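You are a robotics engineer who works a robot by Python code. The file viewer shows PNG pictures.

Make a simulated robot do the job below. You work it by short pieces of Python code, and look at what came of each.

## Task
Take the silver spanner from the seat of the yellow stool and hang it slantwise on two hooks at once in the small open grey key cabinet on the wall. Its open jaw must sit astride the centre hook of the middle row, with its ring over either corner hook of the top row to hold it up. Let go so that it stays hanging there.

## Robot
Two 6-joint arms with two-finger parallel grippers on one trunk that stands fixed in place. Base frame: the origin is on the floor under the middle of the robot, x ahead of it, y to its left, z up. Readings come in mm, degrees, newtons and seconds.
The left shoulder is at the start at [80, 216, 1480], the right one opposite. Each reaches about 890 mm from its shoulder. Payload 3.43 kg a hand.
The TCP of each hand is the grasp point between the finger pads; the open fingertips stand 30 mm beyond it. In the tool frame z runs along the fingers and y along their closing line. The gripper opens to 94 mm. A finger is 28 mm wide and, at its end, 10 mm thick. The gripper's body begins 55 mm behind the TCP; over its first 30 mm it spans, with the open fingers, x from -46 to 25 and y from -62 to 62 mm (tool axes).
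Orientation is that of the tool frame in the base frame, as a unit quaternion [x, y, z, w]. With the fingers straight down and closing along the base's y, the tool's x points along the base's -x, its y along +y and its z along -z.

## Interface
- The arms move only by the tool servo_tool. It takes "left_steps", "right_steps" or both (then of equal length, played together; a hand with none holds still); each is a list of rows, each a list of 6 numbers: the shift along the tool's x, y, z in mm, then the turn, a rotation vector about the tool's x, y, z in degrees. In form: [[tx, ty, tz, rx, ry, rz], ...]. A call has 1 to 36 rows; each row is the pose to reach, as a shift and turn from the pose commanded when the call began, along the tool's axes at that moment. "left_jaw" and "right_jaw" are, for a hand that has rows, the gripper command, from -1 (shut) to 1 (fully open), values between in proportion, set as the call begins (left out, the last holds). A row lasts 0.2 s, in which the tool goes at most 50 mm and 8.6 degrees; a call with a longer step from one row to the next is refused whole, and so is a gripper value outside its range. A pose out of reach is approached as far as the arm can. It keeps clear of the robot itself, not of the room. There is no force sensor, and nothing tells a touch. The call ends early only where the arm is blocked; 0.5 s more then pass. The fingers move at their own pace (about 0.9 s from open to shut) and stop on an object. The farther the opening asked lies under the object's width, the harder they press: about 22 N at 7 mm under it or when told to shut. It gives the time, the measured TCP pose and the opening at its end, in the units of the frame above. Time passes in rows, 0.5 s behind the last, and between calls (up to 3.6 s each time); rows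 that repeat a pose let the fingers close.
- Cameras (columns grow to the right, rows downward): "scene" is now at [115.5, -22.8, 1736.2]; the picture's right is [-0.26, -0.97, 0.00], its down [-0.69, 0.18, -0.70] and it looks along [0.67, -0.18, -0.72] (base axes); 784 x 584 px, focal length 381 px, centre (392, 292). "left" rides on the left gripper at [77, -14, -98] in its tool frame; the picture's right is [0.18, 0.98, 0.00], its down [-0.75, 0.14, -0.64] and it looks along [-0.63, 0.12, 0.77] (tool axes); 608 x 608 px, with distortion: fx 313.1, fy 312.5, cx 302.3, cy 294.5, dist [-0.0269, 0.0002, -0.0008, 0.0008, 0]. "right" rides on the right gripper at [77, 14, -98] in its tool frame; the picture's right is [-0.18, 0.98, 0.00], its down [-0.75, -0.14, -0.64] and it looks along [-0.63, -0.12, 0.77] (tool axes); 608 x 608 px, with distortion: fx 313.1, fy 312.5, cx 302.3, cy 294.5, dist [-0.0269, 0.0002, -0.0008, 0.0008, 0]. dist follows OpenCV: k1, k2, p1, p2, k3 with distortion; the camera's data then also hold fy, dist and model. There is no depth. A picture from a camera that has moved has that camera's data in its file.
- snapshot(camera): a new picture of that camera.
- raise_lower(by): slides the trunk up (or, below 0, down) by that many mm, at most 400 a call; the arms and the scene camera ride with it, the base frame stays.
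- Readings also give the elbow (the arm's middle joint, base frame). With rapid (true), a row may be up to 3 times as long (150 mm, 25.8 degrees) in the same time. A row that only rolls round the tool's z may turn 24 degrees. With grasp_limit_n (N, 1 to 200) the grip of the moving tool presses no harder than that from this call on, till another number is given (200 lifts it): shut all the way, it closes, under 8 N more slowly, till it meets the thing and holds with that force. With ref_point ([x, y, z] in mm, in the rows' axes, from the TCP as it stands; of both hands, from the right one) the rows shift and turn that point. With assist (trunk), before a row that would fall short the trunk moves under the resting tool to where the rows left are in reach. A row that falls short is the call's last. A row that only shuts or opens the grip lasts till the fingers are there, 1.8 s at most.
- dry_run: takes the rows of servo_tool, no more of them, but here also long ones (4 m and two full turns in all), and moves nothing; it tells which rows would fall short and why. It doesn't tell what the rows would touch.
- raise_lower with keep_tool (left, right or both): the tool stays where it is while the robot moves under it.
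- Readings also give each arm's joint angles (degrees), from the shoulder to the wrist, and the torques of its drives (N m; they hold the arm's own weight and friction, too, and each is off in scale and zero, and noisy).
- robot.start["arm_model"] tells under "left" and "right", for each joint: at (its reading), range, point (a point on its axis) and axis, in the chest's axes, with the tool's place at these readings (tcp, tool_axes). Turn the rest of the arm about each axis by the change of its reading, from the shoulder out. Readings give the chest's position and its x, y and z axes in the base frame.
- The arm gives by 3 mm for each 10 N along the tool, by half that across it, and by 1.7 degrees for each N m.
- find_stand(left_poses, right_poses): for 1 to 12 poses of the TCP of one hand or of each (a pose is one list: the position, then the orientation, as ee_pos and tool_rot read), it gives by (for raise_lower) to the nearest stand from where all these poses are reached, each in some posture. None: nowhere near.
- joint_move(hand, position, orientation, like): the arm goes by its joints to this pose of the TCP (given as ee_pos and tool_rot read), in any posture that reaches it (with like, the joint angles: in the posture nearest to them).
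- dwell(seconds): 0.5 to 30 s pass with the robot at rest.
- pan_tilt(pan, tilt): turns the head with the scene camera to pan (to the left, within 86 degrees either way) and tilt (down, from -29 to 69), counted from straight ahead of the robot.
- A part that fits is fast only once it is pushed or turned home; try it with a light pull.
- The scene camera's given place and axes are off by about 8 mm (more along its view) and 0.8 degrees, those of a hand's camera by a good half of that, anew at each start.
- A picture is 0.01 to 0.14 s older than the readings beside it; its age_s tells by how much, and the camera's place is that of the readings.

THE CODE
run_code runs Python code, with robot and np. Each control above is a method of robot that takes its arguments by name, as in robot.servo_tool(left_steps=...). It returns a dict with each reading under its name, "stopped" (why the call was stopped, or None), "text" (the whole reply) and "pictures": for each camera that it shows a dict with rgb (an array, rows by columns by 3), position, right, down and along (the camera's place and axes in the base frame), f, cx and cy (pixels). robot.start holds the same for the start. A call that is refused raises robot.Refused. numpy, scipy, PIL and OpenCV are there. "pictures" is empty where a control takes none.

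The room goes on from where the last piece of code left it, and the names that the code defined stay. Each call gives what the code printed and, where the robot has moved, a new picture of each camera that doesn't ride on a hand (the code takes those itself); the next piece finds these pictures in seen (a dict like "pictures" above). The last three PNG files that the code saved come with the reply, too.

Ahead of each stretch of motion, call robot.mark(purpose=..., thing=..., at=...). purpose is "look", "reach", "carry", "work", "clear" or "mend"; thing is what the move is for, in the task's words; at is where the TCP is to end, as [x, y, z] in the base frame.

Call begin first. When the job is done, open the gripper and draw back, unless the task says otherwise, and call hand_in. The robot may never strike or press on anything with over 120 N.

Request:
begin()

```text
The code runs in /workdir/runs/start0.
t: 0.0
left_ee_pos: [568.1, 215.9, 1020.3]
left_tool_rot: [0.0, 1.0, 0.0, -0.001]
left_gripper_width: 94.0
left_joint angles: [0.0, 22.8, 0.0, 85.8, 0.0, -108.6, 0.0]
left_joint torques: [0.12, 16.4, 0.51, 6.23, 0.0, 0.05, -0.1]
left_elbow: [254.2, 214.8, 1159.3]
right_ee_pos: [683.1, -215.8, 1162.8]
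right_tool_rot: [0.0, 1.0, 0.0, 0.001]
right_gripper_width: 94.2
right_joint angles: [0.0, 49.0, 0.0, 65.5, 0.0, -114.4, 0.0]
right_joint torques: [-1.87, 21.97, -1.17, 9.14, 0.21, 0.2, 0.27]
right_elbow: [380.3, -212.3, 1268.6]
trunk travel left (down, up): [-811.0, 29.0]
chest position: [0.7, -0.2, 1479.6]
chest axes: [[1.0, 0.0, -0.0003], [0.0, 1.0, 0.0], [0.0003, 0.0, 1.0]]
head pan, tilt: [-15.0, 45.8]
at 0 s; pictures: scene
```

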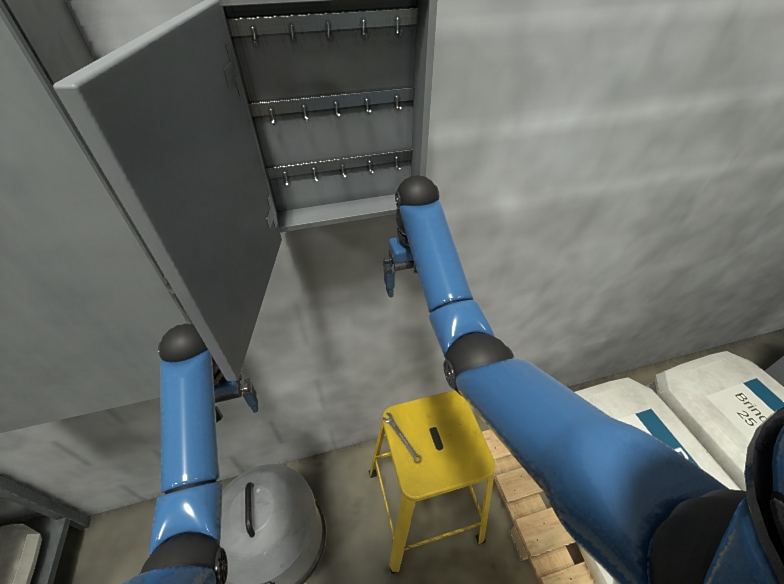

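```python
import numpy as np, json
from PIL import Image
s=robot.start
for k,v in s.items():
    if k not in('pictures',): print(k, v)
for k,v in s['pictures'].items():
    print(k,{a:b for a,b in v.items() if a!='rgb'})
im=s['pictures']['scene']['rgb']
Image.fromarray(im).crop((200,0,470,250)).resize((1080,1000),Image.LANCZOS).save('cab.png')
Image.fromarray(im).crop((340,370,540,580)).resize((1000,1050),Image.LANCZOS).save('stool.png')
r=robot.snapshot(camera='right')
print(r['text'])
Image.fromarray(r['pictures']['right']['rgb']).save('right0.png')
```

```text
stopped None
text t: 0.0
left_ee_pos: [568.1, 215.9, 1020.3]
left_tool_rot: [0.0, 1.0, 0.0, -0.001]
left_gripper_width: 94.0
left_joint angles: [0.0, 22.8, 0.0, 85.8, 0.0, -108.6, 0.0]
left_joint torques: [0.12, 16.4, 0.51, 6.23, 0.0, 0.05, -0.1]
left_elbow: [254.2, 214.8, 1159.3]
right_ee_pos: [683.1, -215.8, 1162.8]
right_tool_rot: [0.0, 1.0, 0.0, 0.001]
right_gripper_width: 94.2
right_joint angles: [0.0, 49.0, 0.0, 65.5, 0.0, -114.4, 0.0]
right_joint torques: [-1.87, 21.97, -1.17, 9.14, 0.21, 0.2, 0.27]
right_elbow: [380.3, -212.3, 1268.6]
trunk travel left (down, up): [-811.0, 29.0]
chest position: [0.7, -0.2, 1479.6]
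chest axes: [[1.0, 0.0, -0.0003], [0.0, 1.0, 0.0], [0.0003, 0.0, 1.0]]
head pan, tilt: [-15.0, 45.8]
t 0.0
left_ee_pos [568.1, 215.9, 1020.3]
left_tool_rot [0.0, 1.0, 0.0, -0.001]
left_gripper_width 94.0
left_joint angles [0.0, 22.8, 0.0, 85.8, 0.0, -108.6, 0.0]
left_joint torques [0.12, 16.4, 0.51, 6.23, 0.0, 0.05, -0.1]
left_elbow [254.2, 214.8, 1159.3]
right_ee_pos [683.1, -215.8, 1162.8]
right_tool_rot [0.0, 1.0, 0.0, 0.001]
right_gripper_width 94.2
right_joint angles [0.0, 49.0, 0.0, 65.5, 0.0, -114.4, 0.0]
right_joint torques [-1.87, 21.97, -1.17, 9.14, 0.21, 0.2, 0.27]
right_elbow [380.3, -212.3, 1268.6]
trunk travel left (down, up) [-811.0, 29.0]
chest position [0.7, -0.2, 1479.6]
chest axes [[1.0, 0.0, -0.0003], [0.0, 1.0, 0.0], [0.0003, 0.0, 1.0]]
head pan, tilt [-15.0, 45.8]
arm_model {'left': {'at': [0.0, 22.79, 0.0, 85.81, 0.0, -108.6, 0.0], 'range': [[-107.0, 107.0], [-66.0, 124.0], [0.0, 0.0], [2.0, 147.0], [-164.0, 164.0], [-115.0, 115.0], [-172.0, 172.0]], 'point': [[79.5, 215.6, 102.1], [79.5, 215.6, 0.2], [121.7, 215.6, -100.0], [254.2, 215.6, -319.5], [362.3, 215.6, -322.1], [566.9, 215.6, -253.2], [566.9, 215.6, -323.2]], 'axis': [[-0.0003, 0.0, 1.0], [0.0, -1.0, 0.0], [0.0, 0.0, 0.0], [0.0, -1.0, 0.0], [-0.9476, 0.0, -0.3194], [0.0, -1.0, 0.0], [-0.0004, 0.0, 1.0]], 'slides': [False, False, False, False, False, False, False], 'tcp': [567.0, 215.6, -458.2], 'tool_axes': [[-1.0, 0.0, -0.0004], [0.0, 1.0, 0.0], [0.0004, 0.0, -1.0]]}, 'right': {'at': [0.0, 48.98, 0.0, 65.45, -0.01, -114.43, 0.0], 'range': [[-107.0, 107.0], [-66.0, 124.0], [0.0, 0.0], [2.0, 147.0], [-164.0, 164.0], [-115.0, 115.0], [-172.0, 172.0]], 'point': [[79.5, -215.6, 102.1], [79.5, -215.6, 0.2], [161.6, -215.6, -71.1], [377.4, -215.6, -209.6], [485.2, -215.6, -201.2], [681.7, -215.6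, -111.8], [681.8, -215.6, -181.8]], 'axis': [[0.0003, 0.0, -1.0], [0.0, -1.0, 0.0], [0.0, 0.0, 0.0], [0.0, -1.0, 0.0], [0.9103, 0.0, 0.414], [-0.0001, -1.0, 0.0001], [0.0004, -0.0001, -1.0]], 'slides': [False, False, False, False, False, False, False], 'tcp': [681.8, -215.7, -316.8], 'tool_axes': [[-1.0, 0.0, -0.0004], [0.0, 1.0, -0.0001], [0.0004, -0.0001, -1.0]]}}
scene {'position': array([ 115.5,  -22.8, 1736.2]), 'right': array([-2.583e-01, -9.661e-01,  1.000e-04]), 'down': array([-0.6924,  0.185 , -0.6974]), 'along': array([ 0.6737, -0.1802, -0.7167]), 'f': 381.4, 'cx': 392.0, 'cy': 292.0, 'age_s': 0.048}
right {'position': array([ 604.6, -202.2, 1260.6]), 'right': array([0.1844, 0.9828, 0.0019]), 'down': array([ 0.7534, -0.1427,  0.6419]), 'along': array([ 0.6312, -0.1169, -0.7668]), 'f': 313.1, 'cx': 302.3, 'cy': 294.5, 'fy': 312.5, 'dist': array([-0.0269,  0.0002, -0.0008,  0.0008,  0.    ]), 'model': 'radial', 'age_s': 0.031}
left {'position': array([ 489.7,  200.1, 1117.9]), 'right': array([-1.847e-01,  9.828e-01, -8.000e-04]), 'down': array([0.7541, 0.1422, 0.6412]), 'along': array([ 0.6303,  0.1177, -0.7674]), 'f': 313.1, 'cx': 302.3, 'cy': 294.5, 'fy': 312.5, 'dist': array([-0.0269,  0.0002, -0.0008,  0.0008,  0.    ]), 'model': 'radial', 'age_s': 0.032}
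taken
at 0 s; pictures: cab.png, stool.png, right0.png
```

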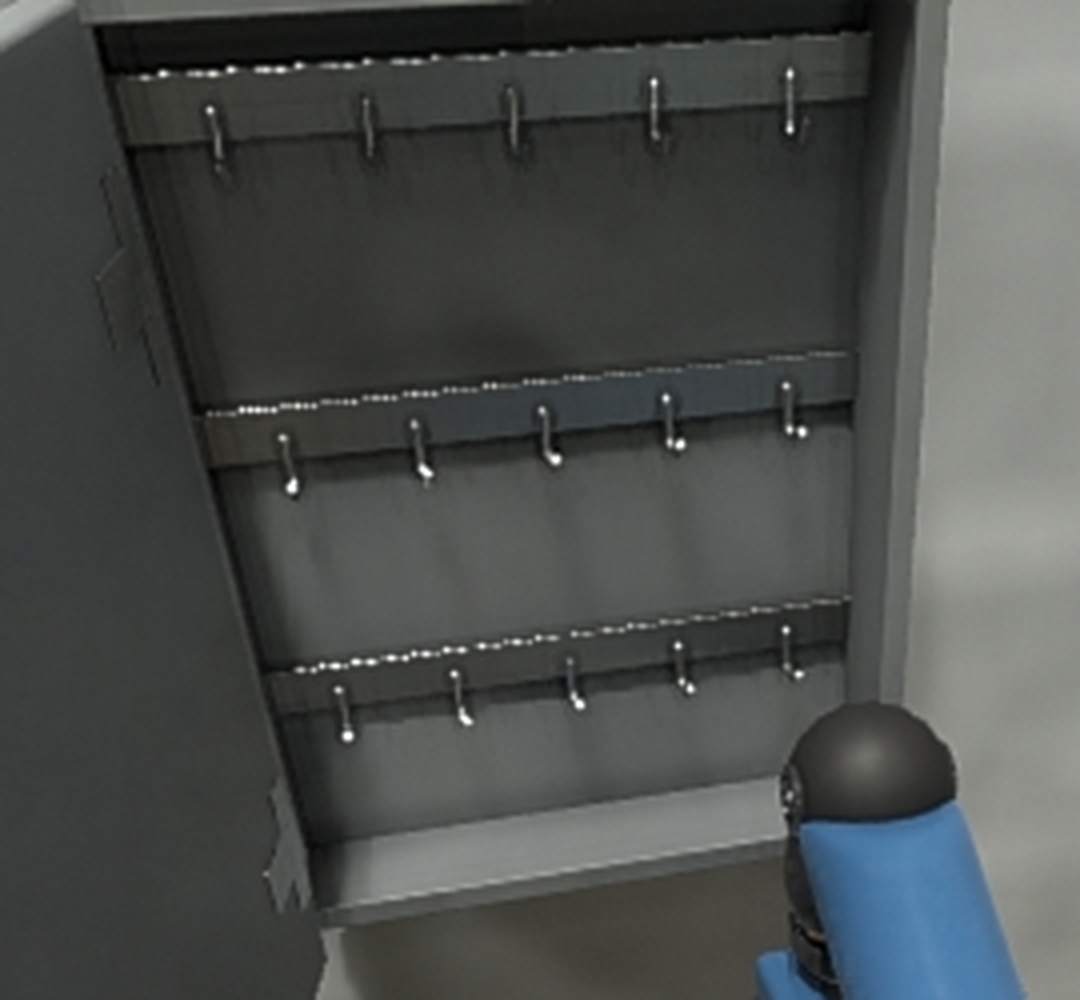

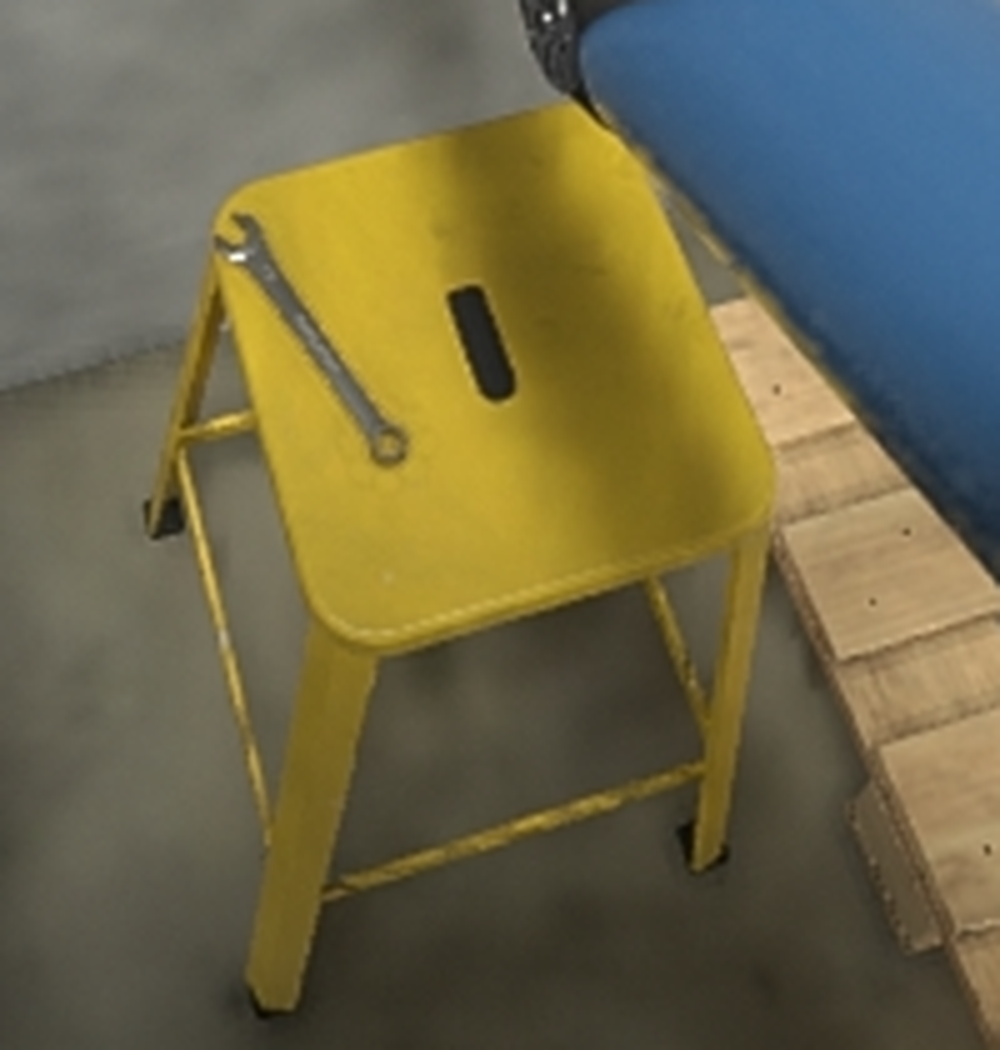

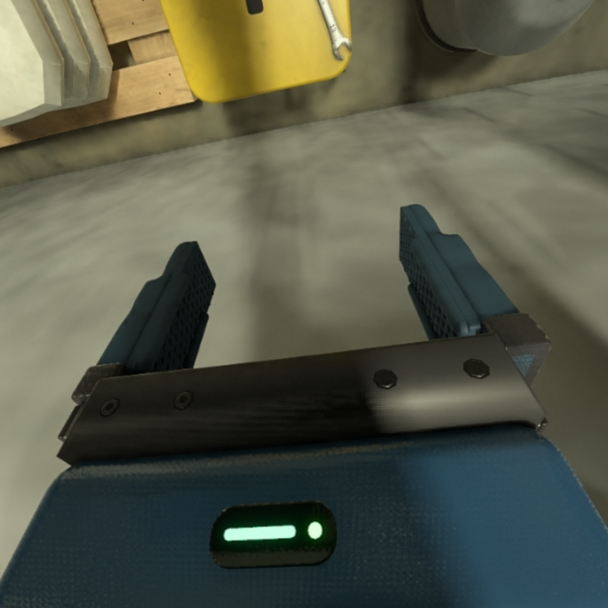

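```python
import cv2
from scipy.spatial.transform import Rotation as Rot
from scipy.optimize import least_squares
np.set_printoptions(precision=3,suppress=True,linewidth=160)
def camR(c):
    R=np.array([c['right'],c['down'],c['along']],float).T
    U,_,Vt=np.linalg.svd(R); return U@Vt
def camK(c):
    return np.array([[c['f'],0,c['cx']],[0,c.get('fy',c['f']),c['cy']],[0,0,1.]]), np.array(c.get('dist',np.zeros(5)),float)
def ray(c,uv):
    K,D=camK(c)
    p=cv2.undistortPoints(np.array([[uv]],float),K,D)[0,0]
    d=camR(c)@np.array([p[0],p[1],1.]); return np.array(c['position'],float),d/np.linalg.norm(d)
def proj(c,P):
    K,D=camK(c); P=np.atleast_2d(np.array(P,float))
    Q=(P-np.array(c['position']))@camR(c)
    uv,_=cv2.projectPoints(Q,np.zeros(3),np.zeros(3),K,D); return uv[:,0]
def tri(obs):
    A=np.zeros((3,3));b=np.zeros(3)
    for c,uv in obs:
        o,d=ray(c,uv);M=np.eye(3)-np.outer(d,d);A+=M;b+=M@o
    P=np.linalg.solve(A,b)
    return P,[np.round(proj(c,P)[0]-uv,1) for c,uv in obs]
def onplane(c,uv,axis,val):
    o,d=ray(c,uv);return o+d*(val-o[axis])/d[axis]
def crop(im,box,sc,name,grid=None,gain=1.0):
    from PIL import ImageDraw
    a=np.clip(im.astype(float)*gain,0,255).astype(np.uint8)
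    I=Image.fromarray(a).crop(box).resize(((box[2]-box[0])*sc,(box[3]-box[1])*sc),Image.BICUBIC)
    if grid:
        d=ImageDraw.Draw(I)
        for x in range((box[0]//grid+1)*grid,box[2],grid):
            X=(x-box[0]+.5)*sc; d.line([(X,0),(X,8)],fill=(255,0,0)); d.text((X+2,8),str(x),fill=(255,0,0))
        for y in range((box[1]//grid+1)*grid,box[3],grid):
            Y=(y-box[1]+.5)*sc; d.line([(0,Y),(8,Y)],fill=(255,0,0)); d.text((10,Y-5),str(y),fill=(255,0,0))
    I.save(name); return I
S0=s['pictures']['scene']; R0=r['pictures']['right']
l=robot.snapshot(camera='left'); L0=l['pictures']['left']
Image.fromarray(L0['rgb']).save('left0.png')
crop(R0['rgb'],(230,0,370,110),7,'r0c.png',10)
crop(S0['rgb'],(370,385,510,510),7,'s0c.png',10)
```

```text
at 0 s; pictures: left0.png, r0c.png, s0c.png
```

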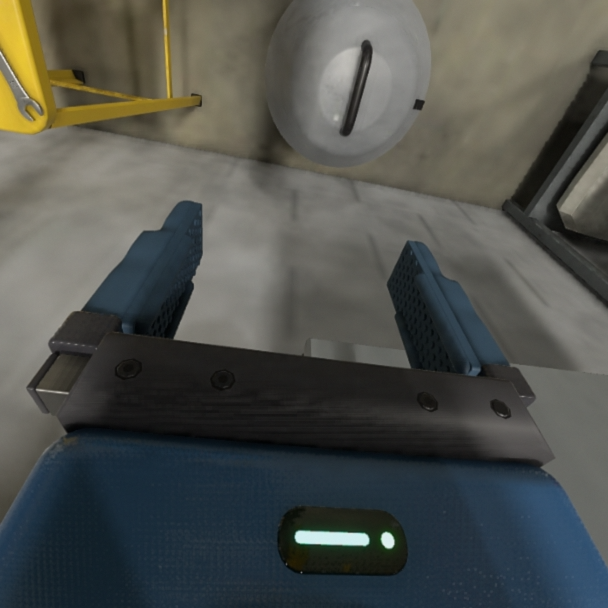

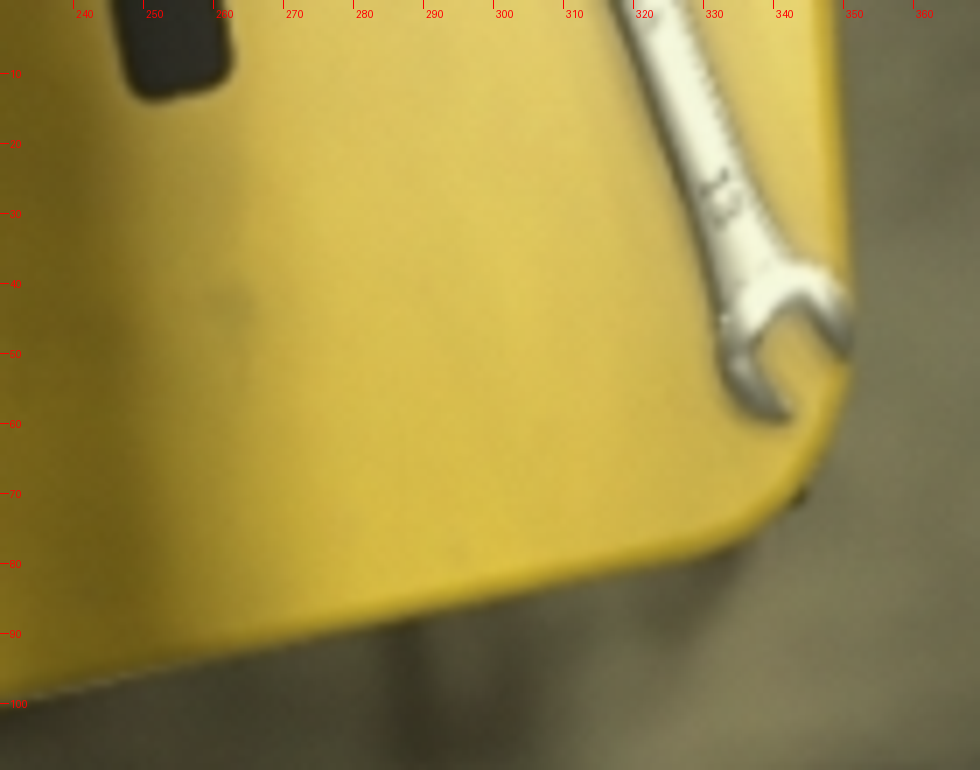

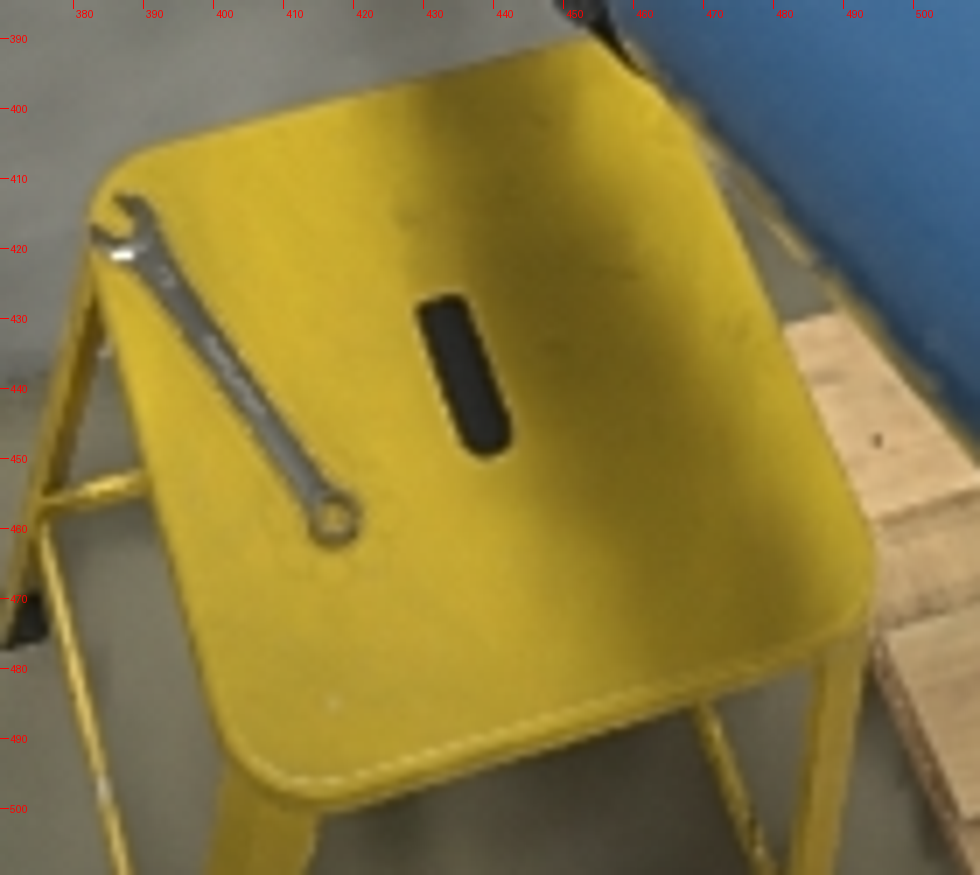

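```python
crop(L0['rgb'],(0,40,100,140),9,'l0c.png',10)
crop(S0['rgb'],(220,0,440,130),5,'s0top.png',10,1.6)
crop(S0['rgb'],(240,120,440,245),5,'s0bot.png',10,1.6)
print(tri([(S0,(386.3,417.5)),(R0,(343.5,48)),(L0,(33,110))]))
print(tri([(S0,(432.5,427.2)),(R0,(255.5,13))]))
for uv in [(0,186),(250,131),(607,72)]: print('R wall foot',onplane(R0,uv,2,0))
for uv in [(100,130),(300,168),(500,208)]: print('L wall foot',onplane(L0,uv,2,0))
for uv in [(95,514),(340,449),(720,349)]: print('S wall foot',onplane(S0,uv,2,0))
```

```text
(array([ 628.643, -141.754,  650.606]), [array([-0.2,  1. ]), array([-0.5, -0.5]), array([-0.4,  2.6])])
(array([ 564.044, -264.214,  658.308]), [array([-0.5,  0. ]), array([-1. , -0.1])])
R wall foot [  829.408 -1523.409     0.   ]
R wall foot [ 836.163 -438.751    0.   ]
R wall foot [869.549 797.018   0.   ]
L wall foot [ 839.606 -410.583    0.   ]
L wall foot [843.558 257.323   0.   ]
L wall foot [ 845.56  1032.638    0.   ]
S wall foot [ 845.119 1028.445    0.   ]
S wall foot [848.702  25.073   0.   ]
S wall foot [  851.836 -2102.816     0.   ]
at 0 s; pictures: l0c.png, s0top.png, s0bot.png
```

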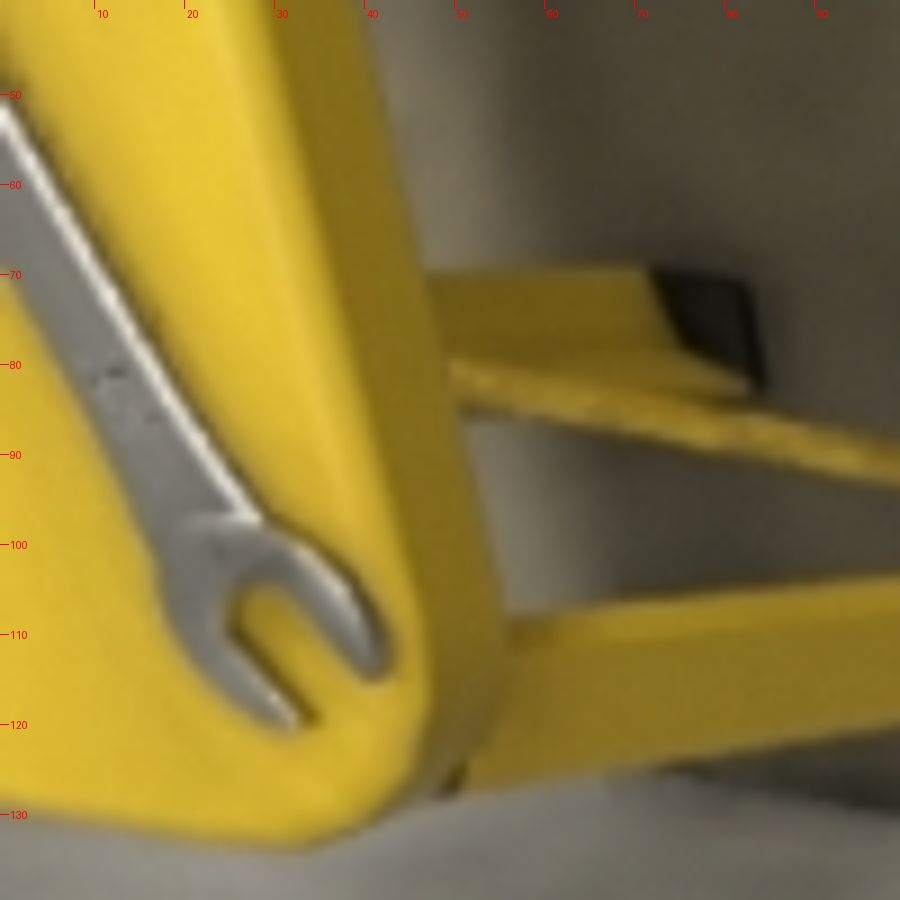

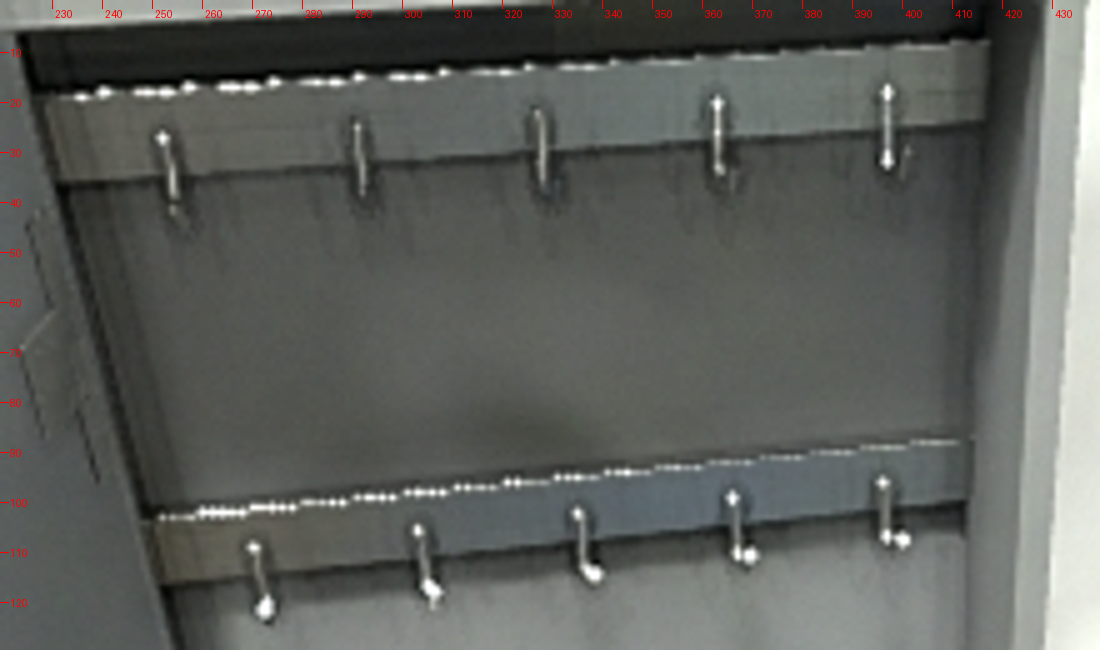

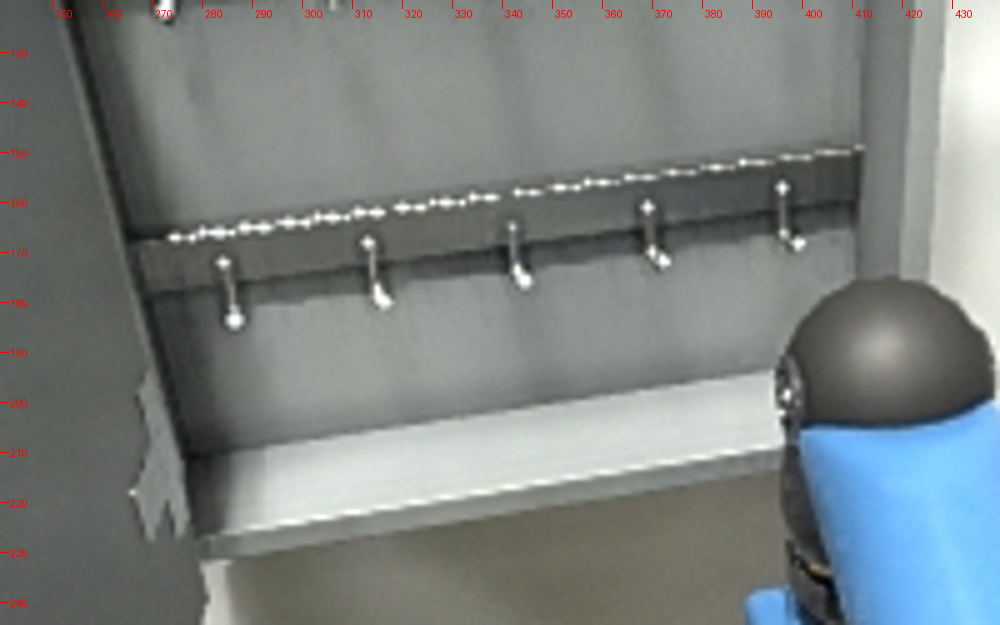

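```python
roots={'t':[(252,27),(291,24.5),(327,22),(363,20),(397,18)],'m':[(270.3,109),(303,105.5),(335,102),(366,99),(396,96)],'b':[(284,172),(313,168),(342,165),(369,161),(396,157)]}
for k,v in roots.items():
    print(k);print(np.array([onplane(S0,uv,0,835) for uv in v]))
print('bottom back',onplane(S0,(278,211),0,842),onplane(S0,(395,193),0,842))
for x in (760,770,780,790): print(x,'bottom front',onplane(S0,(281,227),0,x),onplane(S0,(395,209),0,x), 'top',onplane(S0,(225,6),0,x),onplane(S0,(427,3),0,x))
J=onplane(S0,(386.3,417.5),2,655);Rg=onplane(S0,(417.3,458.7),2,655);print(J,Rg,np.linalg.norm(J-Rg))
for uv in [(383,410),(403,497),(495,470),(462,392)]: print(onplane(S0,uv,2,652))
```

```text
t
[[ 835.       3.604 1602.512]
 [ 835.     -54.529 1602.816]
 [ 835.    -110.089 1603.355]
 [ 835.    -167.469 1603.257]
 [ 835.    -223.533 1603.308]]
m
[[ 835.       3.171 1483.584]
 [ 835.     -53.149 1484.165]
 [ 835.    -109.906 1484.876]
 [ 835.    -166.447 1484.921]
 [ 835.    -222.793 1485.133]]
b
[[ 835.       3.413 1365.292]
 [ 835.     -53.211 1366.004]
 [ 835.    -111.125 1364.618]
 [ 835.    -166.756 1365.883]
 [ 835.    -223.727 1367.178]]
bottom back [ 842.      33.238 1276.152] [ 842.    -224.03  1279.113]
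760 bottom front [ 760.      28.816 1291.695] [ 760.    -201.54  1293.453] top [ 760.      28.553 1640.565] [ 760.    -247.235 1632.916]
770 bottom front [ 770.      29.617 1284.798] [ 770.    -204.313 1286.583] top [ 770.      29.35  1639.081] [ 770.    -250.718 1631.313]
780 bottom front [ 780.      30.418 1277.901] [ 780.    -207.086 1279.714] top [ 780.      30.146 1637.597] [ 780.   -254.2  1629.71]
790 bottom front [ 790.      31.219 1271.005] [ 790.    -209.86  1272.844] top [ 790.      30.943 1636.113] [ 790.    -257.682 1628.108]
[ 629.414 -142.647  655.   ] [ 490.133 -195.766  655.   ] 149.06711144578446
[ 656.848 -139.259  652.   ]
[ 407.623 -130.684  652.   ]
[ 407.65  -391.864  652.   ]
[ 651.577 -395.235  652.   ]
at 0 s; pictures: none, as the robot has not moved
```

```python
print('bin handle',tri([(S0,(249,484)),(L0,(346,132))]),tri([(S0,(250,533)),(L0,(366,43))]))
print('door bottom outer',onplane(S0,(236,379),2,1272),'top outer',onplane(S0,(75,88),2,1638),onplane(S0,(56,83),2,1638))
def Rxz(x,z):
    z=np.array(z,float);z/=np.linalg.norm(z);x=np.array(x,float);x-=z*(x@z);x/=np.linalg.norm(x)
    return Rot.from_matrix(np.array([x,np.cross(z,x),z]).T)
Rg_=Rxz(Rg-J,[0,0,-1]); Rh_=Rxz([0,-113,118.5],[1,0,0])
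Pg=(J+Rg)/2+[0,0,25]
poses=[list(Pg)+list(Rg_.as_quat()),list(Pg+[0,0,120])+list(Rg_.as_quat()),[790,-166,1530]+list(Rh_.as_quat()),[680,-166,1530]+list(Rh_.as_quat())]
print(robot.find_stand(right_poses=poses)['text'])
print(robot.find_stand(right_poses=poses[:1])['text'])
import inspect
print([m for m in dir(robot) if not m.startswith('_')])
```

```text
bin handle (array([612.384, 303.56 , 476.901]), [array([-0.6,  0.4]), array([-1.1,  0.3])]) (array([477.473, 300.968, 474.934]), [array([-0.3,  0.2]), array([-0.5,  0.1])])
door bottom outer [ 444.856  113.492 1272.   ] top outer [ 475.053  126.819 1638.   ] [ 491.309  144.315 1638.   ]
by: -200.0
by: -300.0
['Refused', 'start']
at 0 s; pictures: scene
```

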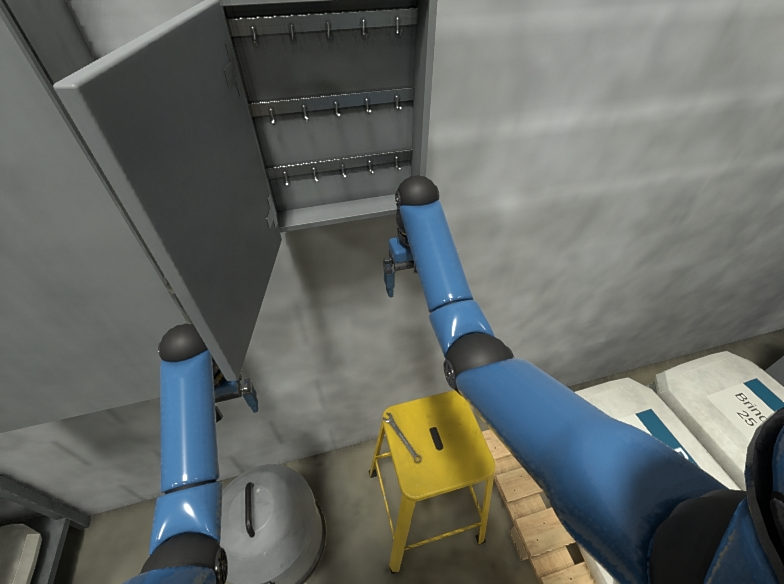

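```python
from scipy.spatial.transform import Slerp
CMD={'p':np.array([683.1,-215.8,1162.8]),'R':Rot.from_quat([0,1,0,0.0])}
LOG=[]; PICS={}
def rows_from(poses):
    p0,R0_=CMD['p'],CMD['R']
    return [list(map(float,np.r_[R0_.inv().apply(np.array(p)-p0),np.degrees((R0_.inv()*R).as_rotvec())])) for p,R in poses]
def ease(n):
    t=np.arange(1,n+1)/n
    return 0.5-0.5*np.cos(np.pi*t)
def line(p,R,n,frm=None):
    p0,R0_=frm if frm else (CMD['p'],CMD['R'])
    sl=Slerp([0,1],Rot.concatenate([R0_,R]))
    return [(p0+(np.array(p)-p0)*u,sl(min(u,1))) for u in ease(n)]
def show(r):
    print('t',r['t'],'stopped',r['stopped'],'pos',r['right_ee_pos'],'rot',r['right_tool_rot'],'w',r['right_gripper_width'])
    print(' q',r['right_joint angles'],'tau',r['right_joint torques'],'chest',r.get('chest position'))
    Rm=Rot.from_quat(r['right_tool_rot'])
    print(' err',np.array(r['right_ee_pos'])-CMD['p'],np.degrees((Rm*CMD['R'].inv()).as_rotvec()))
def go(poses,**kw):
    r=robot.servo_tool(right_steps=rows_from(poses),**kw)
    CMD['p'],CMD['R']=np.array(poses[-1][0],float),poses[-1][1]
    LOG.append(r); show(r); return r
def snap(cam,name,st=None):
    r=robot.snapshot(camera=cam); c=dict(r['pictures'][cam]); c['cam']=cam
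    st=st or LOG[-1]
    c['tcp']=np.array(st['right_ee_pos']); c['rot']=Rot.from_quat(st['right_tool_rot'])
    PICS[name]=c; Image.fromarray(c['rgb']).save(name+'.png'); return c
for c,cam,n in ((S0,'scene','S0'),(R0,'right','R0'),(L0,'left','L0')):
    c['cam']=cam; c['tcp']=np.array(s['right_ee_pos']); c['rot']=Rot.from_quat(s['right_tool_rot']); PICS[n]=c
pre=np.array([Pg[0],Pg[1],790.])
robot.mark(purpose='reach',thing='silver spanner',at=[float(v) for v in pre])
r=robot.raise_lower(by=-200); LOG.append(r); CMD['p']=CMD['p']+[0,0,-200]
print(r['text']); show(r)
path=line(pre,Rg_,9)
print(robot.dry_run(right_steps=rows_from(path))['text'])
```

```text
t: 3.0
left_ee_pos: [566.2, 215.6, 821.2]
left_tool_rot: [0.0, 1.0, 0.0, -0.001]
left_gripper_width: 94.0
left_joint angles: [0.0, 22.8, 0.0, 85.7, 0.0, -108.5, 0.0]
left_joint torques: [0.56, 15.93, 0.33, 6.79, 0.0, 0.14, -0.19]
left_elbow: [253.5, 215.9, 960.1]
right_ee_pos: [682.4, -215.9, 962.9]
right_tool_rot: [0.0, 1.0, 0.0, 0.001]
right_gripper_width: 94.2
right_joint angles: [0.0, 48.9, 0.0, 65.3, 0.0, -114.3, 0.0]
right_joint torques: [-2.02, 21.59, -1.37, 8.76, 0.2, 0.27, 0.27]
right_elbow: [379.0, -214.3, 1072.9]
trunk travel left (down, up): [-611.0, 229.0]
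chest position: [0.7, -0.9, 1280.7]
chest axes: [[1.0, 0.0, 0.0001], [0.0, 1.0, 0.0], [-0.0001, 0.0, 1.0]]
head pan, tilt: [-15.0, 45.8]
t 3.0 stopped None pos [682.4, -215.9, 962.9] rot [0.0, 1.0, 0.0, 0.001] w 94.2
 q [0.0, 48.9, 0.0, 65.3, 0.0, -114.3, 0.0] tau [-2.02, 21.59, -1.37, 8.76, 0.2, 0.27, 0.27] chest [0.7, -0.9, 1280.7]
 err [-0.7 -0.1  0.1] [ 0.    -0.115  0.   ]
every row is in reach
at 3 s; pictures: scene
```

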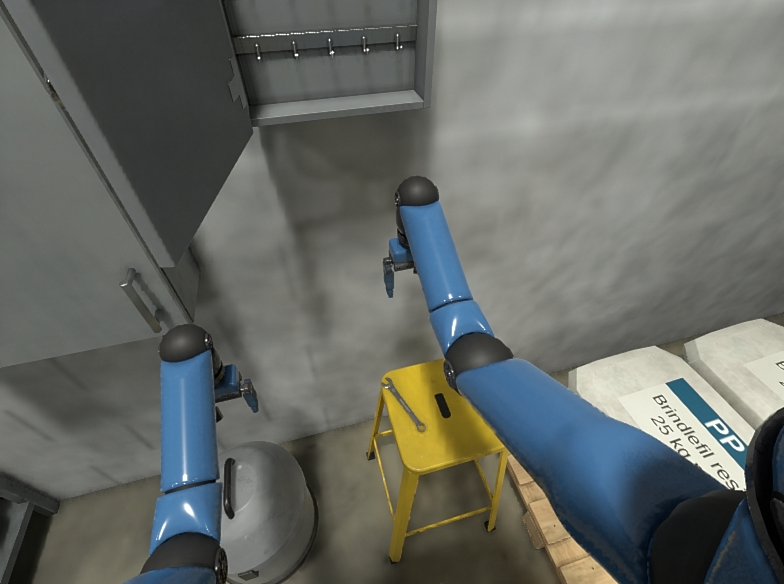

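```python
S1=snap('scene','S1'); R1=snap('right','R1'); L1=snap('left','L1')
r=go(path,right_jaw=0.1)
R2=snap('right','R2'); S2=snap('scene','S2'); L2=snap('left','L2')
Image.fromarray(np.hstack([R1['rgb'],R2['rgb']])).save('a.png')
Image.fromarray(np.hstack([L1['rgb'],L2['rgb']])).save('b.png')
crop(S1['rgb'],(225,10,440,135),5,'c.png',10,1.5)
```

```text
t 5.4 stopped None pos [558.0, -168.0, 788.3] rot [-0.179, 0.984, -0.002, 0.0] w 52.2
 q [-5.8, 20.7, 0.0, 83.0, -0.2, -103.6, -15.0] tau [-1.7, 15.52, -1.54, 9.37, 0.24, 0.13, 0.27] chest [1.1, -0.9, 1280.7]
 err [-1.773  1.207 -1.7  ] [-0.225 -0.042 -0.256]
at 5 s; pictures: scene, a.png, b.png, c.png
```

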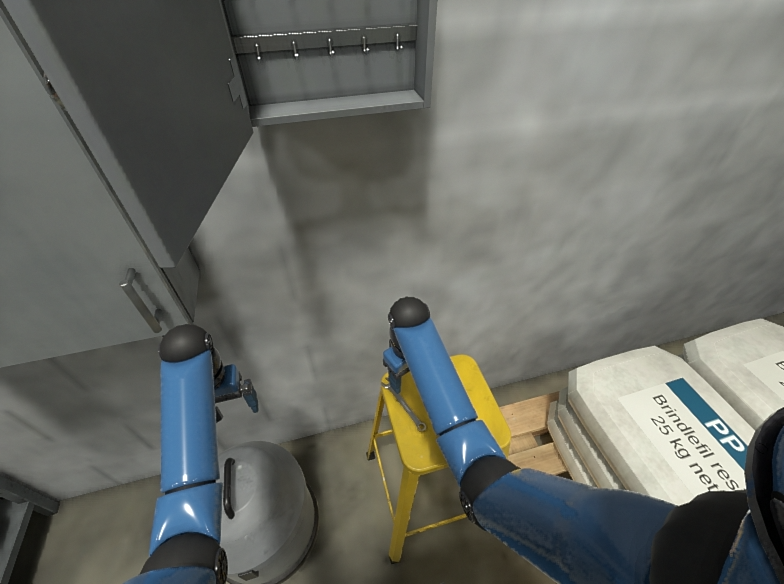

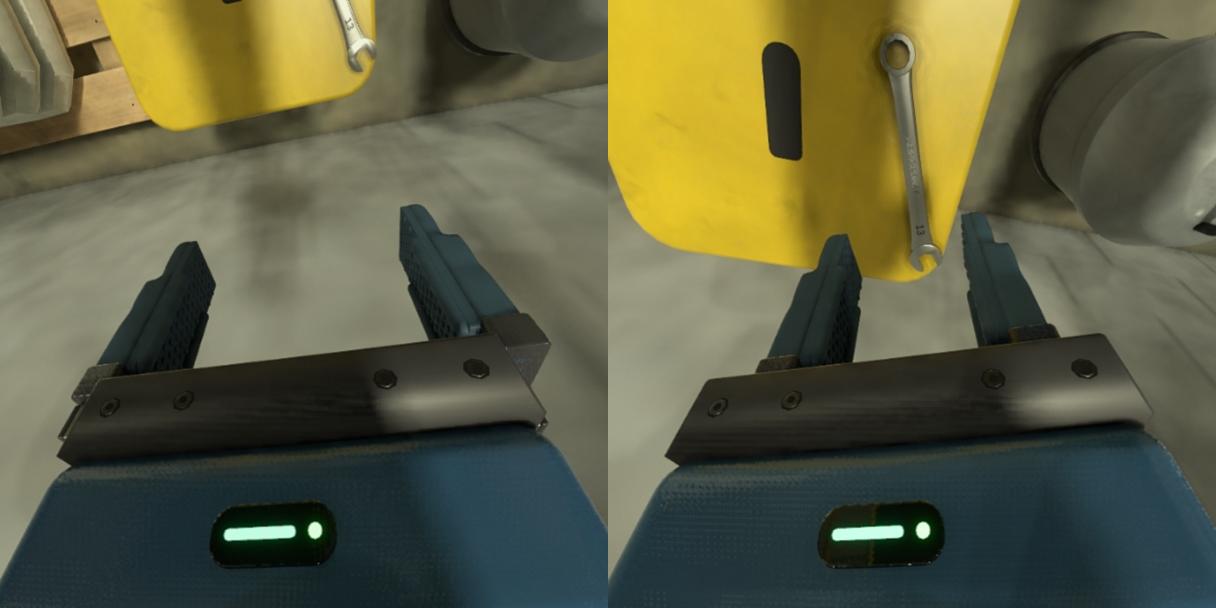

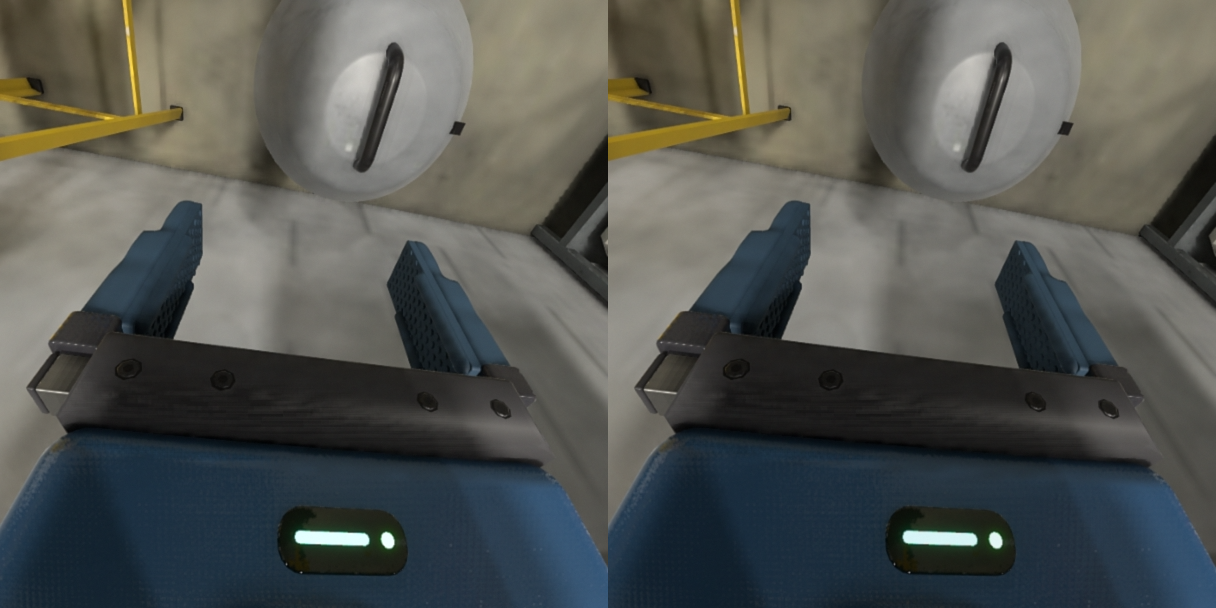

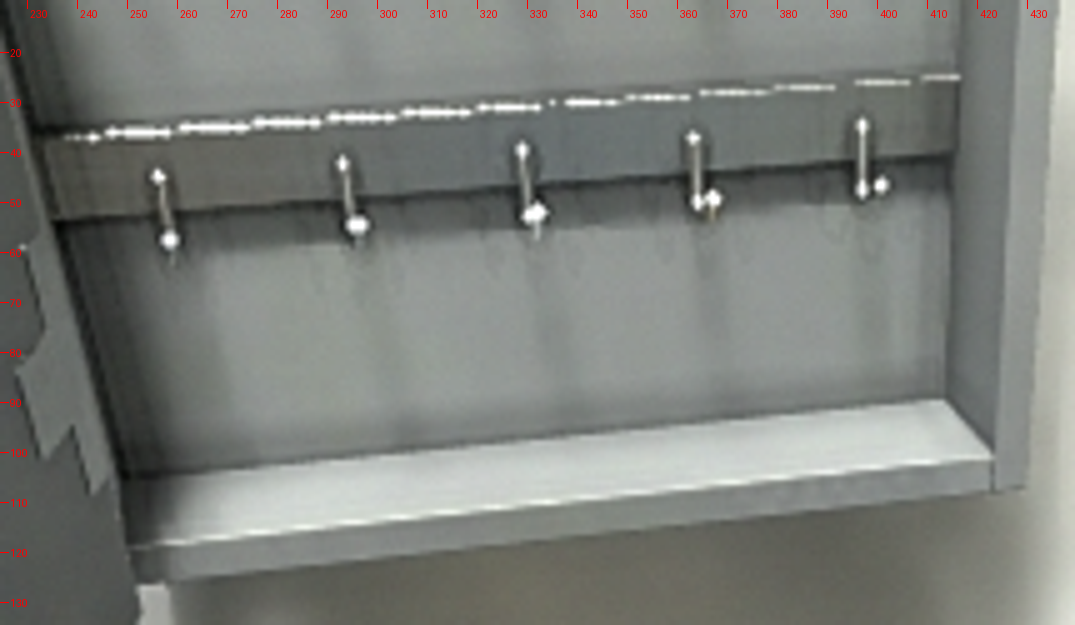

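```python
crop(R2['rgb'],(255,20,335,100),11,'a.png',10)
crop(R2['rgb'],(280,210,360,290),11,'b.png',10)
crop(R1['rgb'],(320,5,400,85),11,'c.png',10)
b1=[(256.2,44.7),(293,42),(329,39.3),(363.3,37),(397,34.6)]
for a,b in zip(roots['b'],b1): print(tri([(S0,a),(S1,b)]))
print('tip',tri([(S0,(399,168.2)),(S1,(400.8,46.5))]),tri([(S0,(372,171.8)),(S1,(367.2,49.2))]),tri([(S0,(344.4,175.6)),(S1,(332,52))]))
print('front',tri([(S0,(279,226.8)),(S1,(250.5,119))]))
print('back',tri([(S0,(277.5,211)),(S1,(249.5,105))]))
for n in ('R0','R1','R2'):
    c=PICS[n]; print(n,c['rot'].inv().apply(c['position']-c['tcp']), c['rot'].inv().apply(c['along']),c['rot'].inv().apply(c['right']))
```

```text
(array([ 782.712,    1.395, 1392.249]), [array([ 0.1, -0. ]), array([-0.1,  0. ])])
(array([ 783.808,  -51.122, 1392.342]), [array([ 0., -0.]), array([-0.1,  0. ])])
(array([ 778.24 , -103.896, 1393.947]), [array([-0.1,  0. ]), array([ 0.2, -0. ])])
(array([ 781.89 , -156.157, 1393.216]), [array([ 0., -0.]), array([-0.,  0.])])
(array([ 785.096, -209.881, 1392.762]), [array([0., 0.]), array([-0.1, -0. ])])
tip (array([ 760.123, -209.011, 1382.519]), [array([0.1, 0. ]), array([-0.1, -0. ])]) (array([ 760.987, -156.906, 1381.939]), [array([ 0.1, -0. ]), array([-0.1,  0. ])]) (array([ 761.154, -104.3  , 1381.541]), [array([-0.1,  0. ]), array([ 0.2, -0. ])])
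front (array([ 739.491,   31.091, 1306.924]), [array([-0.2,  0. ]), array([ 0.3, -0. ])])
back (array([ 788.143,   30.911, 1310.361]), [array([-0.5,  0.1]), array([ 0.6, -0.1])])
R0 [ 78.304  13.6   -97.957] [-0.63  -0.117  0.768] [-0.184  0.983 -0.002]
R1 [ 77.104  13.5   -98.154] [-0.629 -0.118  0.768] [-0.183  0.983  0.002]
R2 [  78.719   14.347 -100.301] [-0.631 -0.117  0.767] [-0.183  0.983 -0.   ]
at 5 s; pictures: a.png, b.png, c.png
```

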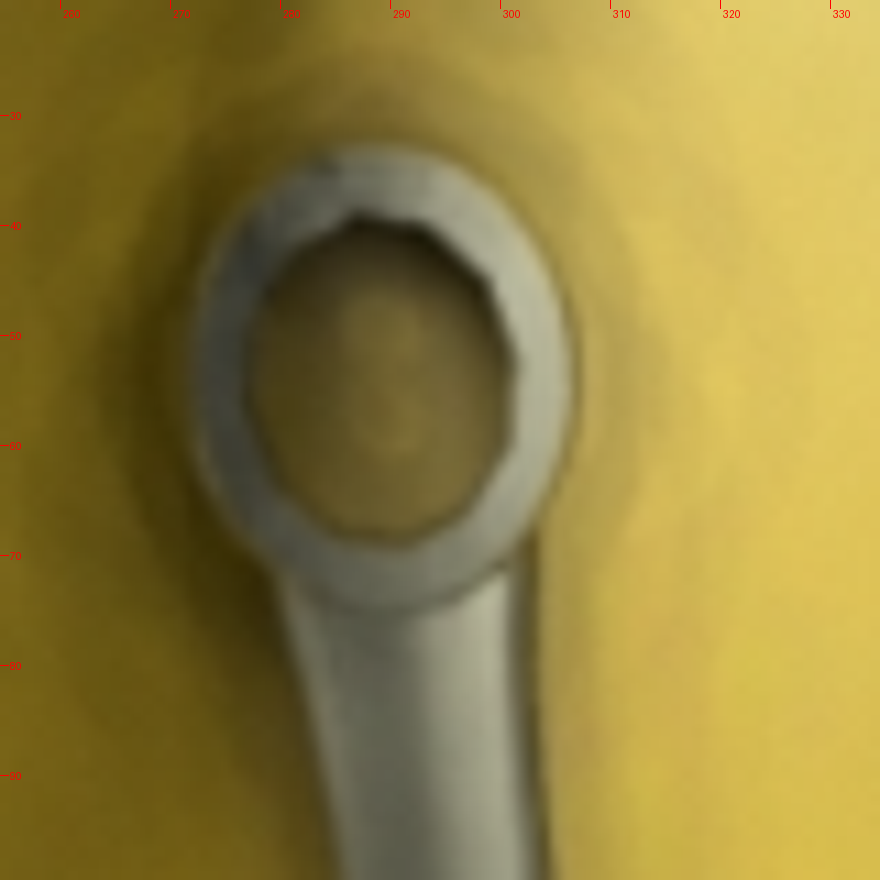

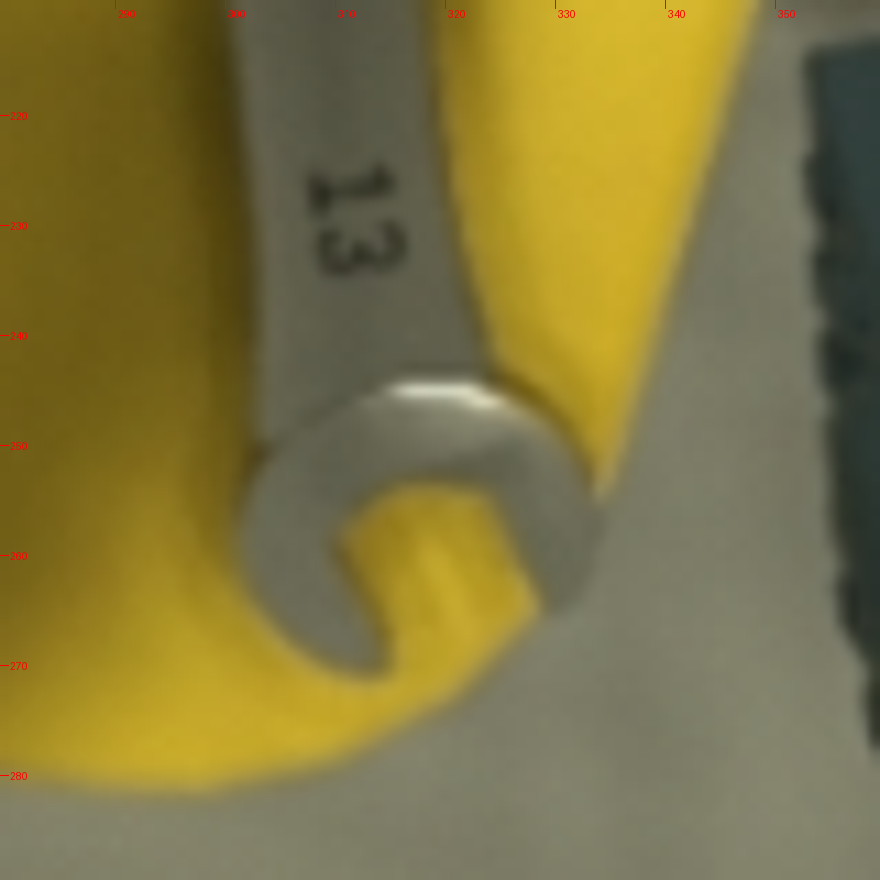

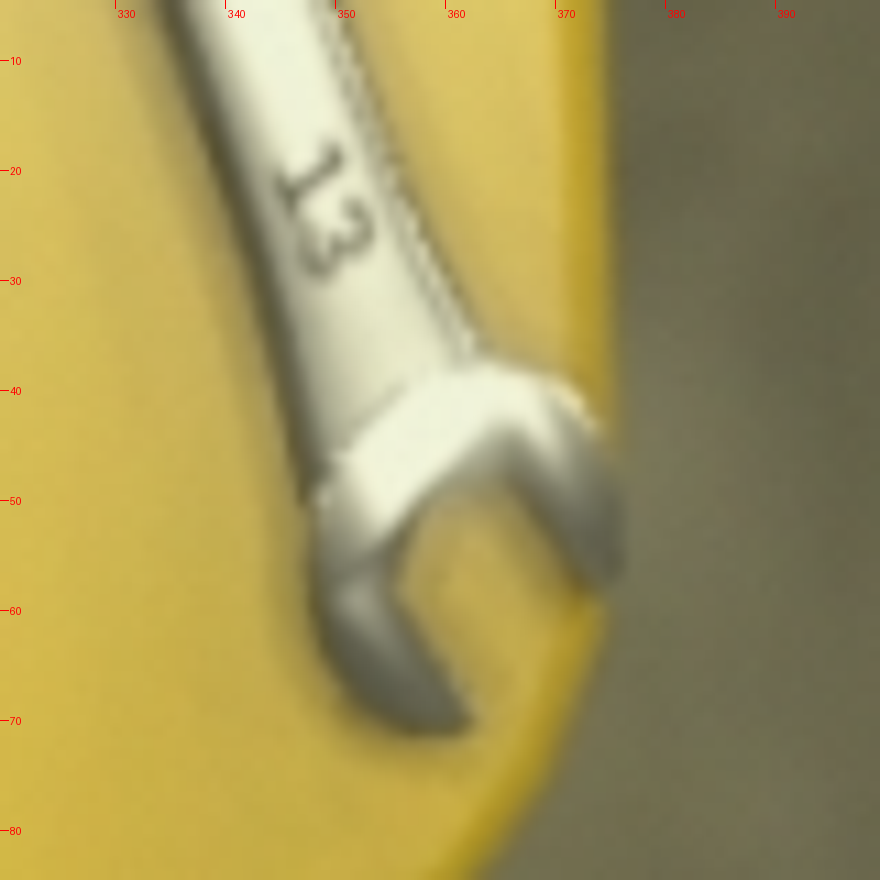

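```python
F={'three':[('R0',(333.0,28.8)),('R1',(350.3,26.5)),('R2',(312.4,232.2))],
   'one':[('R0',(331.2,25.3)),('R1',(347.8,21.0)),('R2',(311.3,226.6))],
   'tipL':[('R0',(342.3,59.3)),('R1',(362.2,70.3)),('R2',(314.6,270.3)),('L0',(33,120))],
   'tipS':[('R0',(350.3,50.7)),('R1',(374.3,58.2)),('R2',(329.5,265.3)),('L0',(41,115))],
   'ring':[('R2',(289.2,54.2)),('S0',(417.3,458.7))]}
for k,v in F.items(): print(k,tri([(PICS[n],uv) for n,uv in v]))
for n in ('R0','R1','R2'): 
    c=PICS[n]; print(n,c['position'],c['tcp'],c['position']-c['rot'].apply([77.3,13.8,-98]))
def rectify(c,origin,ex,ey,w,h,sc):
    u,v=np.meshgrid((np.arange(int(w*sc))+.5)/sc-w/2,(np.arange(int(h*sc))+.5)/sc-h/2)
    P=np.array(origin)+u[...,None]*np.array(ex)+v[...,None]*np.array(ey)
    uv=proj(c,P.reshape(-1,3)).reshape(u.shape+(2,)).astype(np.float32)
    return cv2.remap(c['rgb'],uv[...,0],uv[...,1],cv2.INTER_CUBIC)
crop(R2['rgb'],(140,30,240,170),6,'a.png',10)
crop(R2['rgb'],(180,195,400,380),5,'b.png',10,1.5)
crop(S1['rgb'],(370,360,470,450),9,'c.png',10)
```

```text
three (array([ 604.135, -153.571,  653.861]), [array([0.6, 0.6]), array([ 0.7, -1.4]), array([-1.9, -0.3])])
one (array([ 599.493, -155.533,  653.266]), [array([0.7, 0.5]), array([ 0.7, -1.3]), array([-2. , -0.3])])
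tipL (array([ 642.189, -143.966,  651.615]), [array([ 0.3, -1. ]), array([ 0.7, -2.4]), array([-1.8, -1.7]), array([0.7, 3.4])])
tipS (array([ 633.79 , -130.978,  651.855]), [array([ 0.1, -0.7]), array([ 0.5, -2.3]), array([-0.9, -1.9]), array([0.5, 3.4])])
ring (array([ 487.073, -191.306,  666.898]), [array([-4.2, -3.3]), array([-1. , -0.1])])
R0 [ 604.6 -202.2 1260.6] [ 683.1 -215.8 1162.8] [ 682.096 -216.    1162.755]
R1 [ 605.1 -202.4 1060.9] [ 682.4 -215.9  962.9] [ 682.596 -216.2    963.055]
R2 [ 479.2 -181.9  888.6] [ 558.  -168.   788.3] [ 556.478 -167.979  790.6  ]
at 5 s; pictures: a.png, b.png, c.png
```

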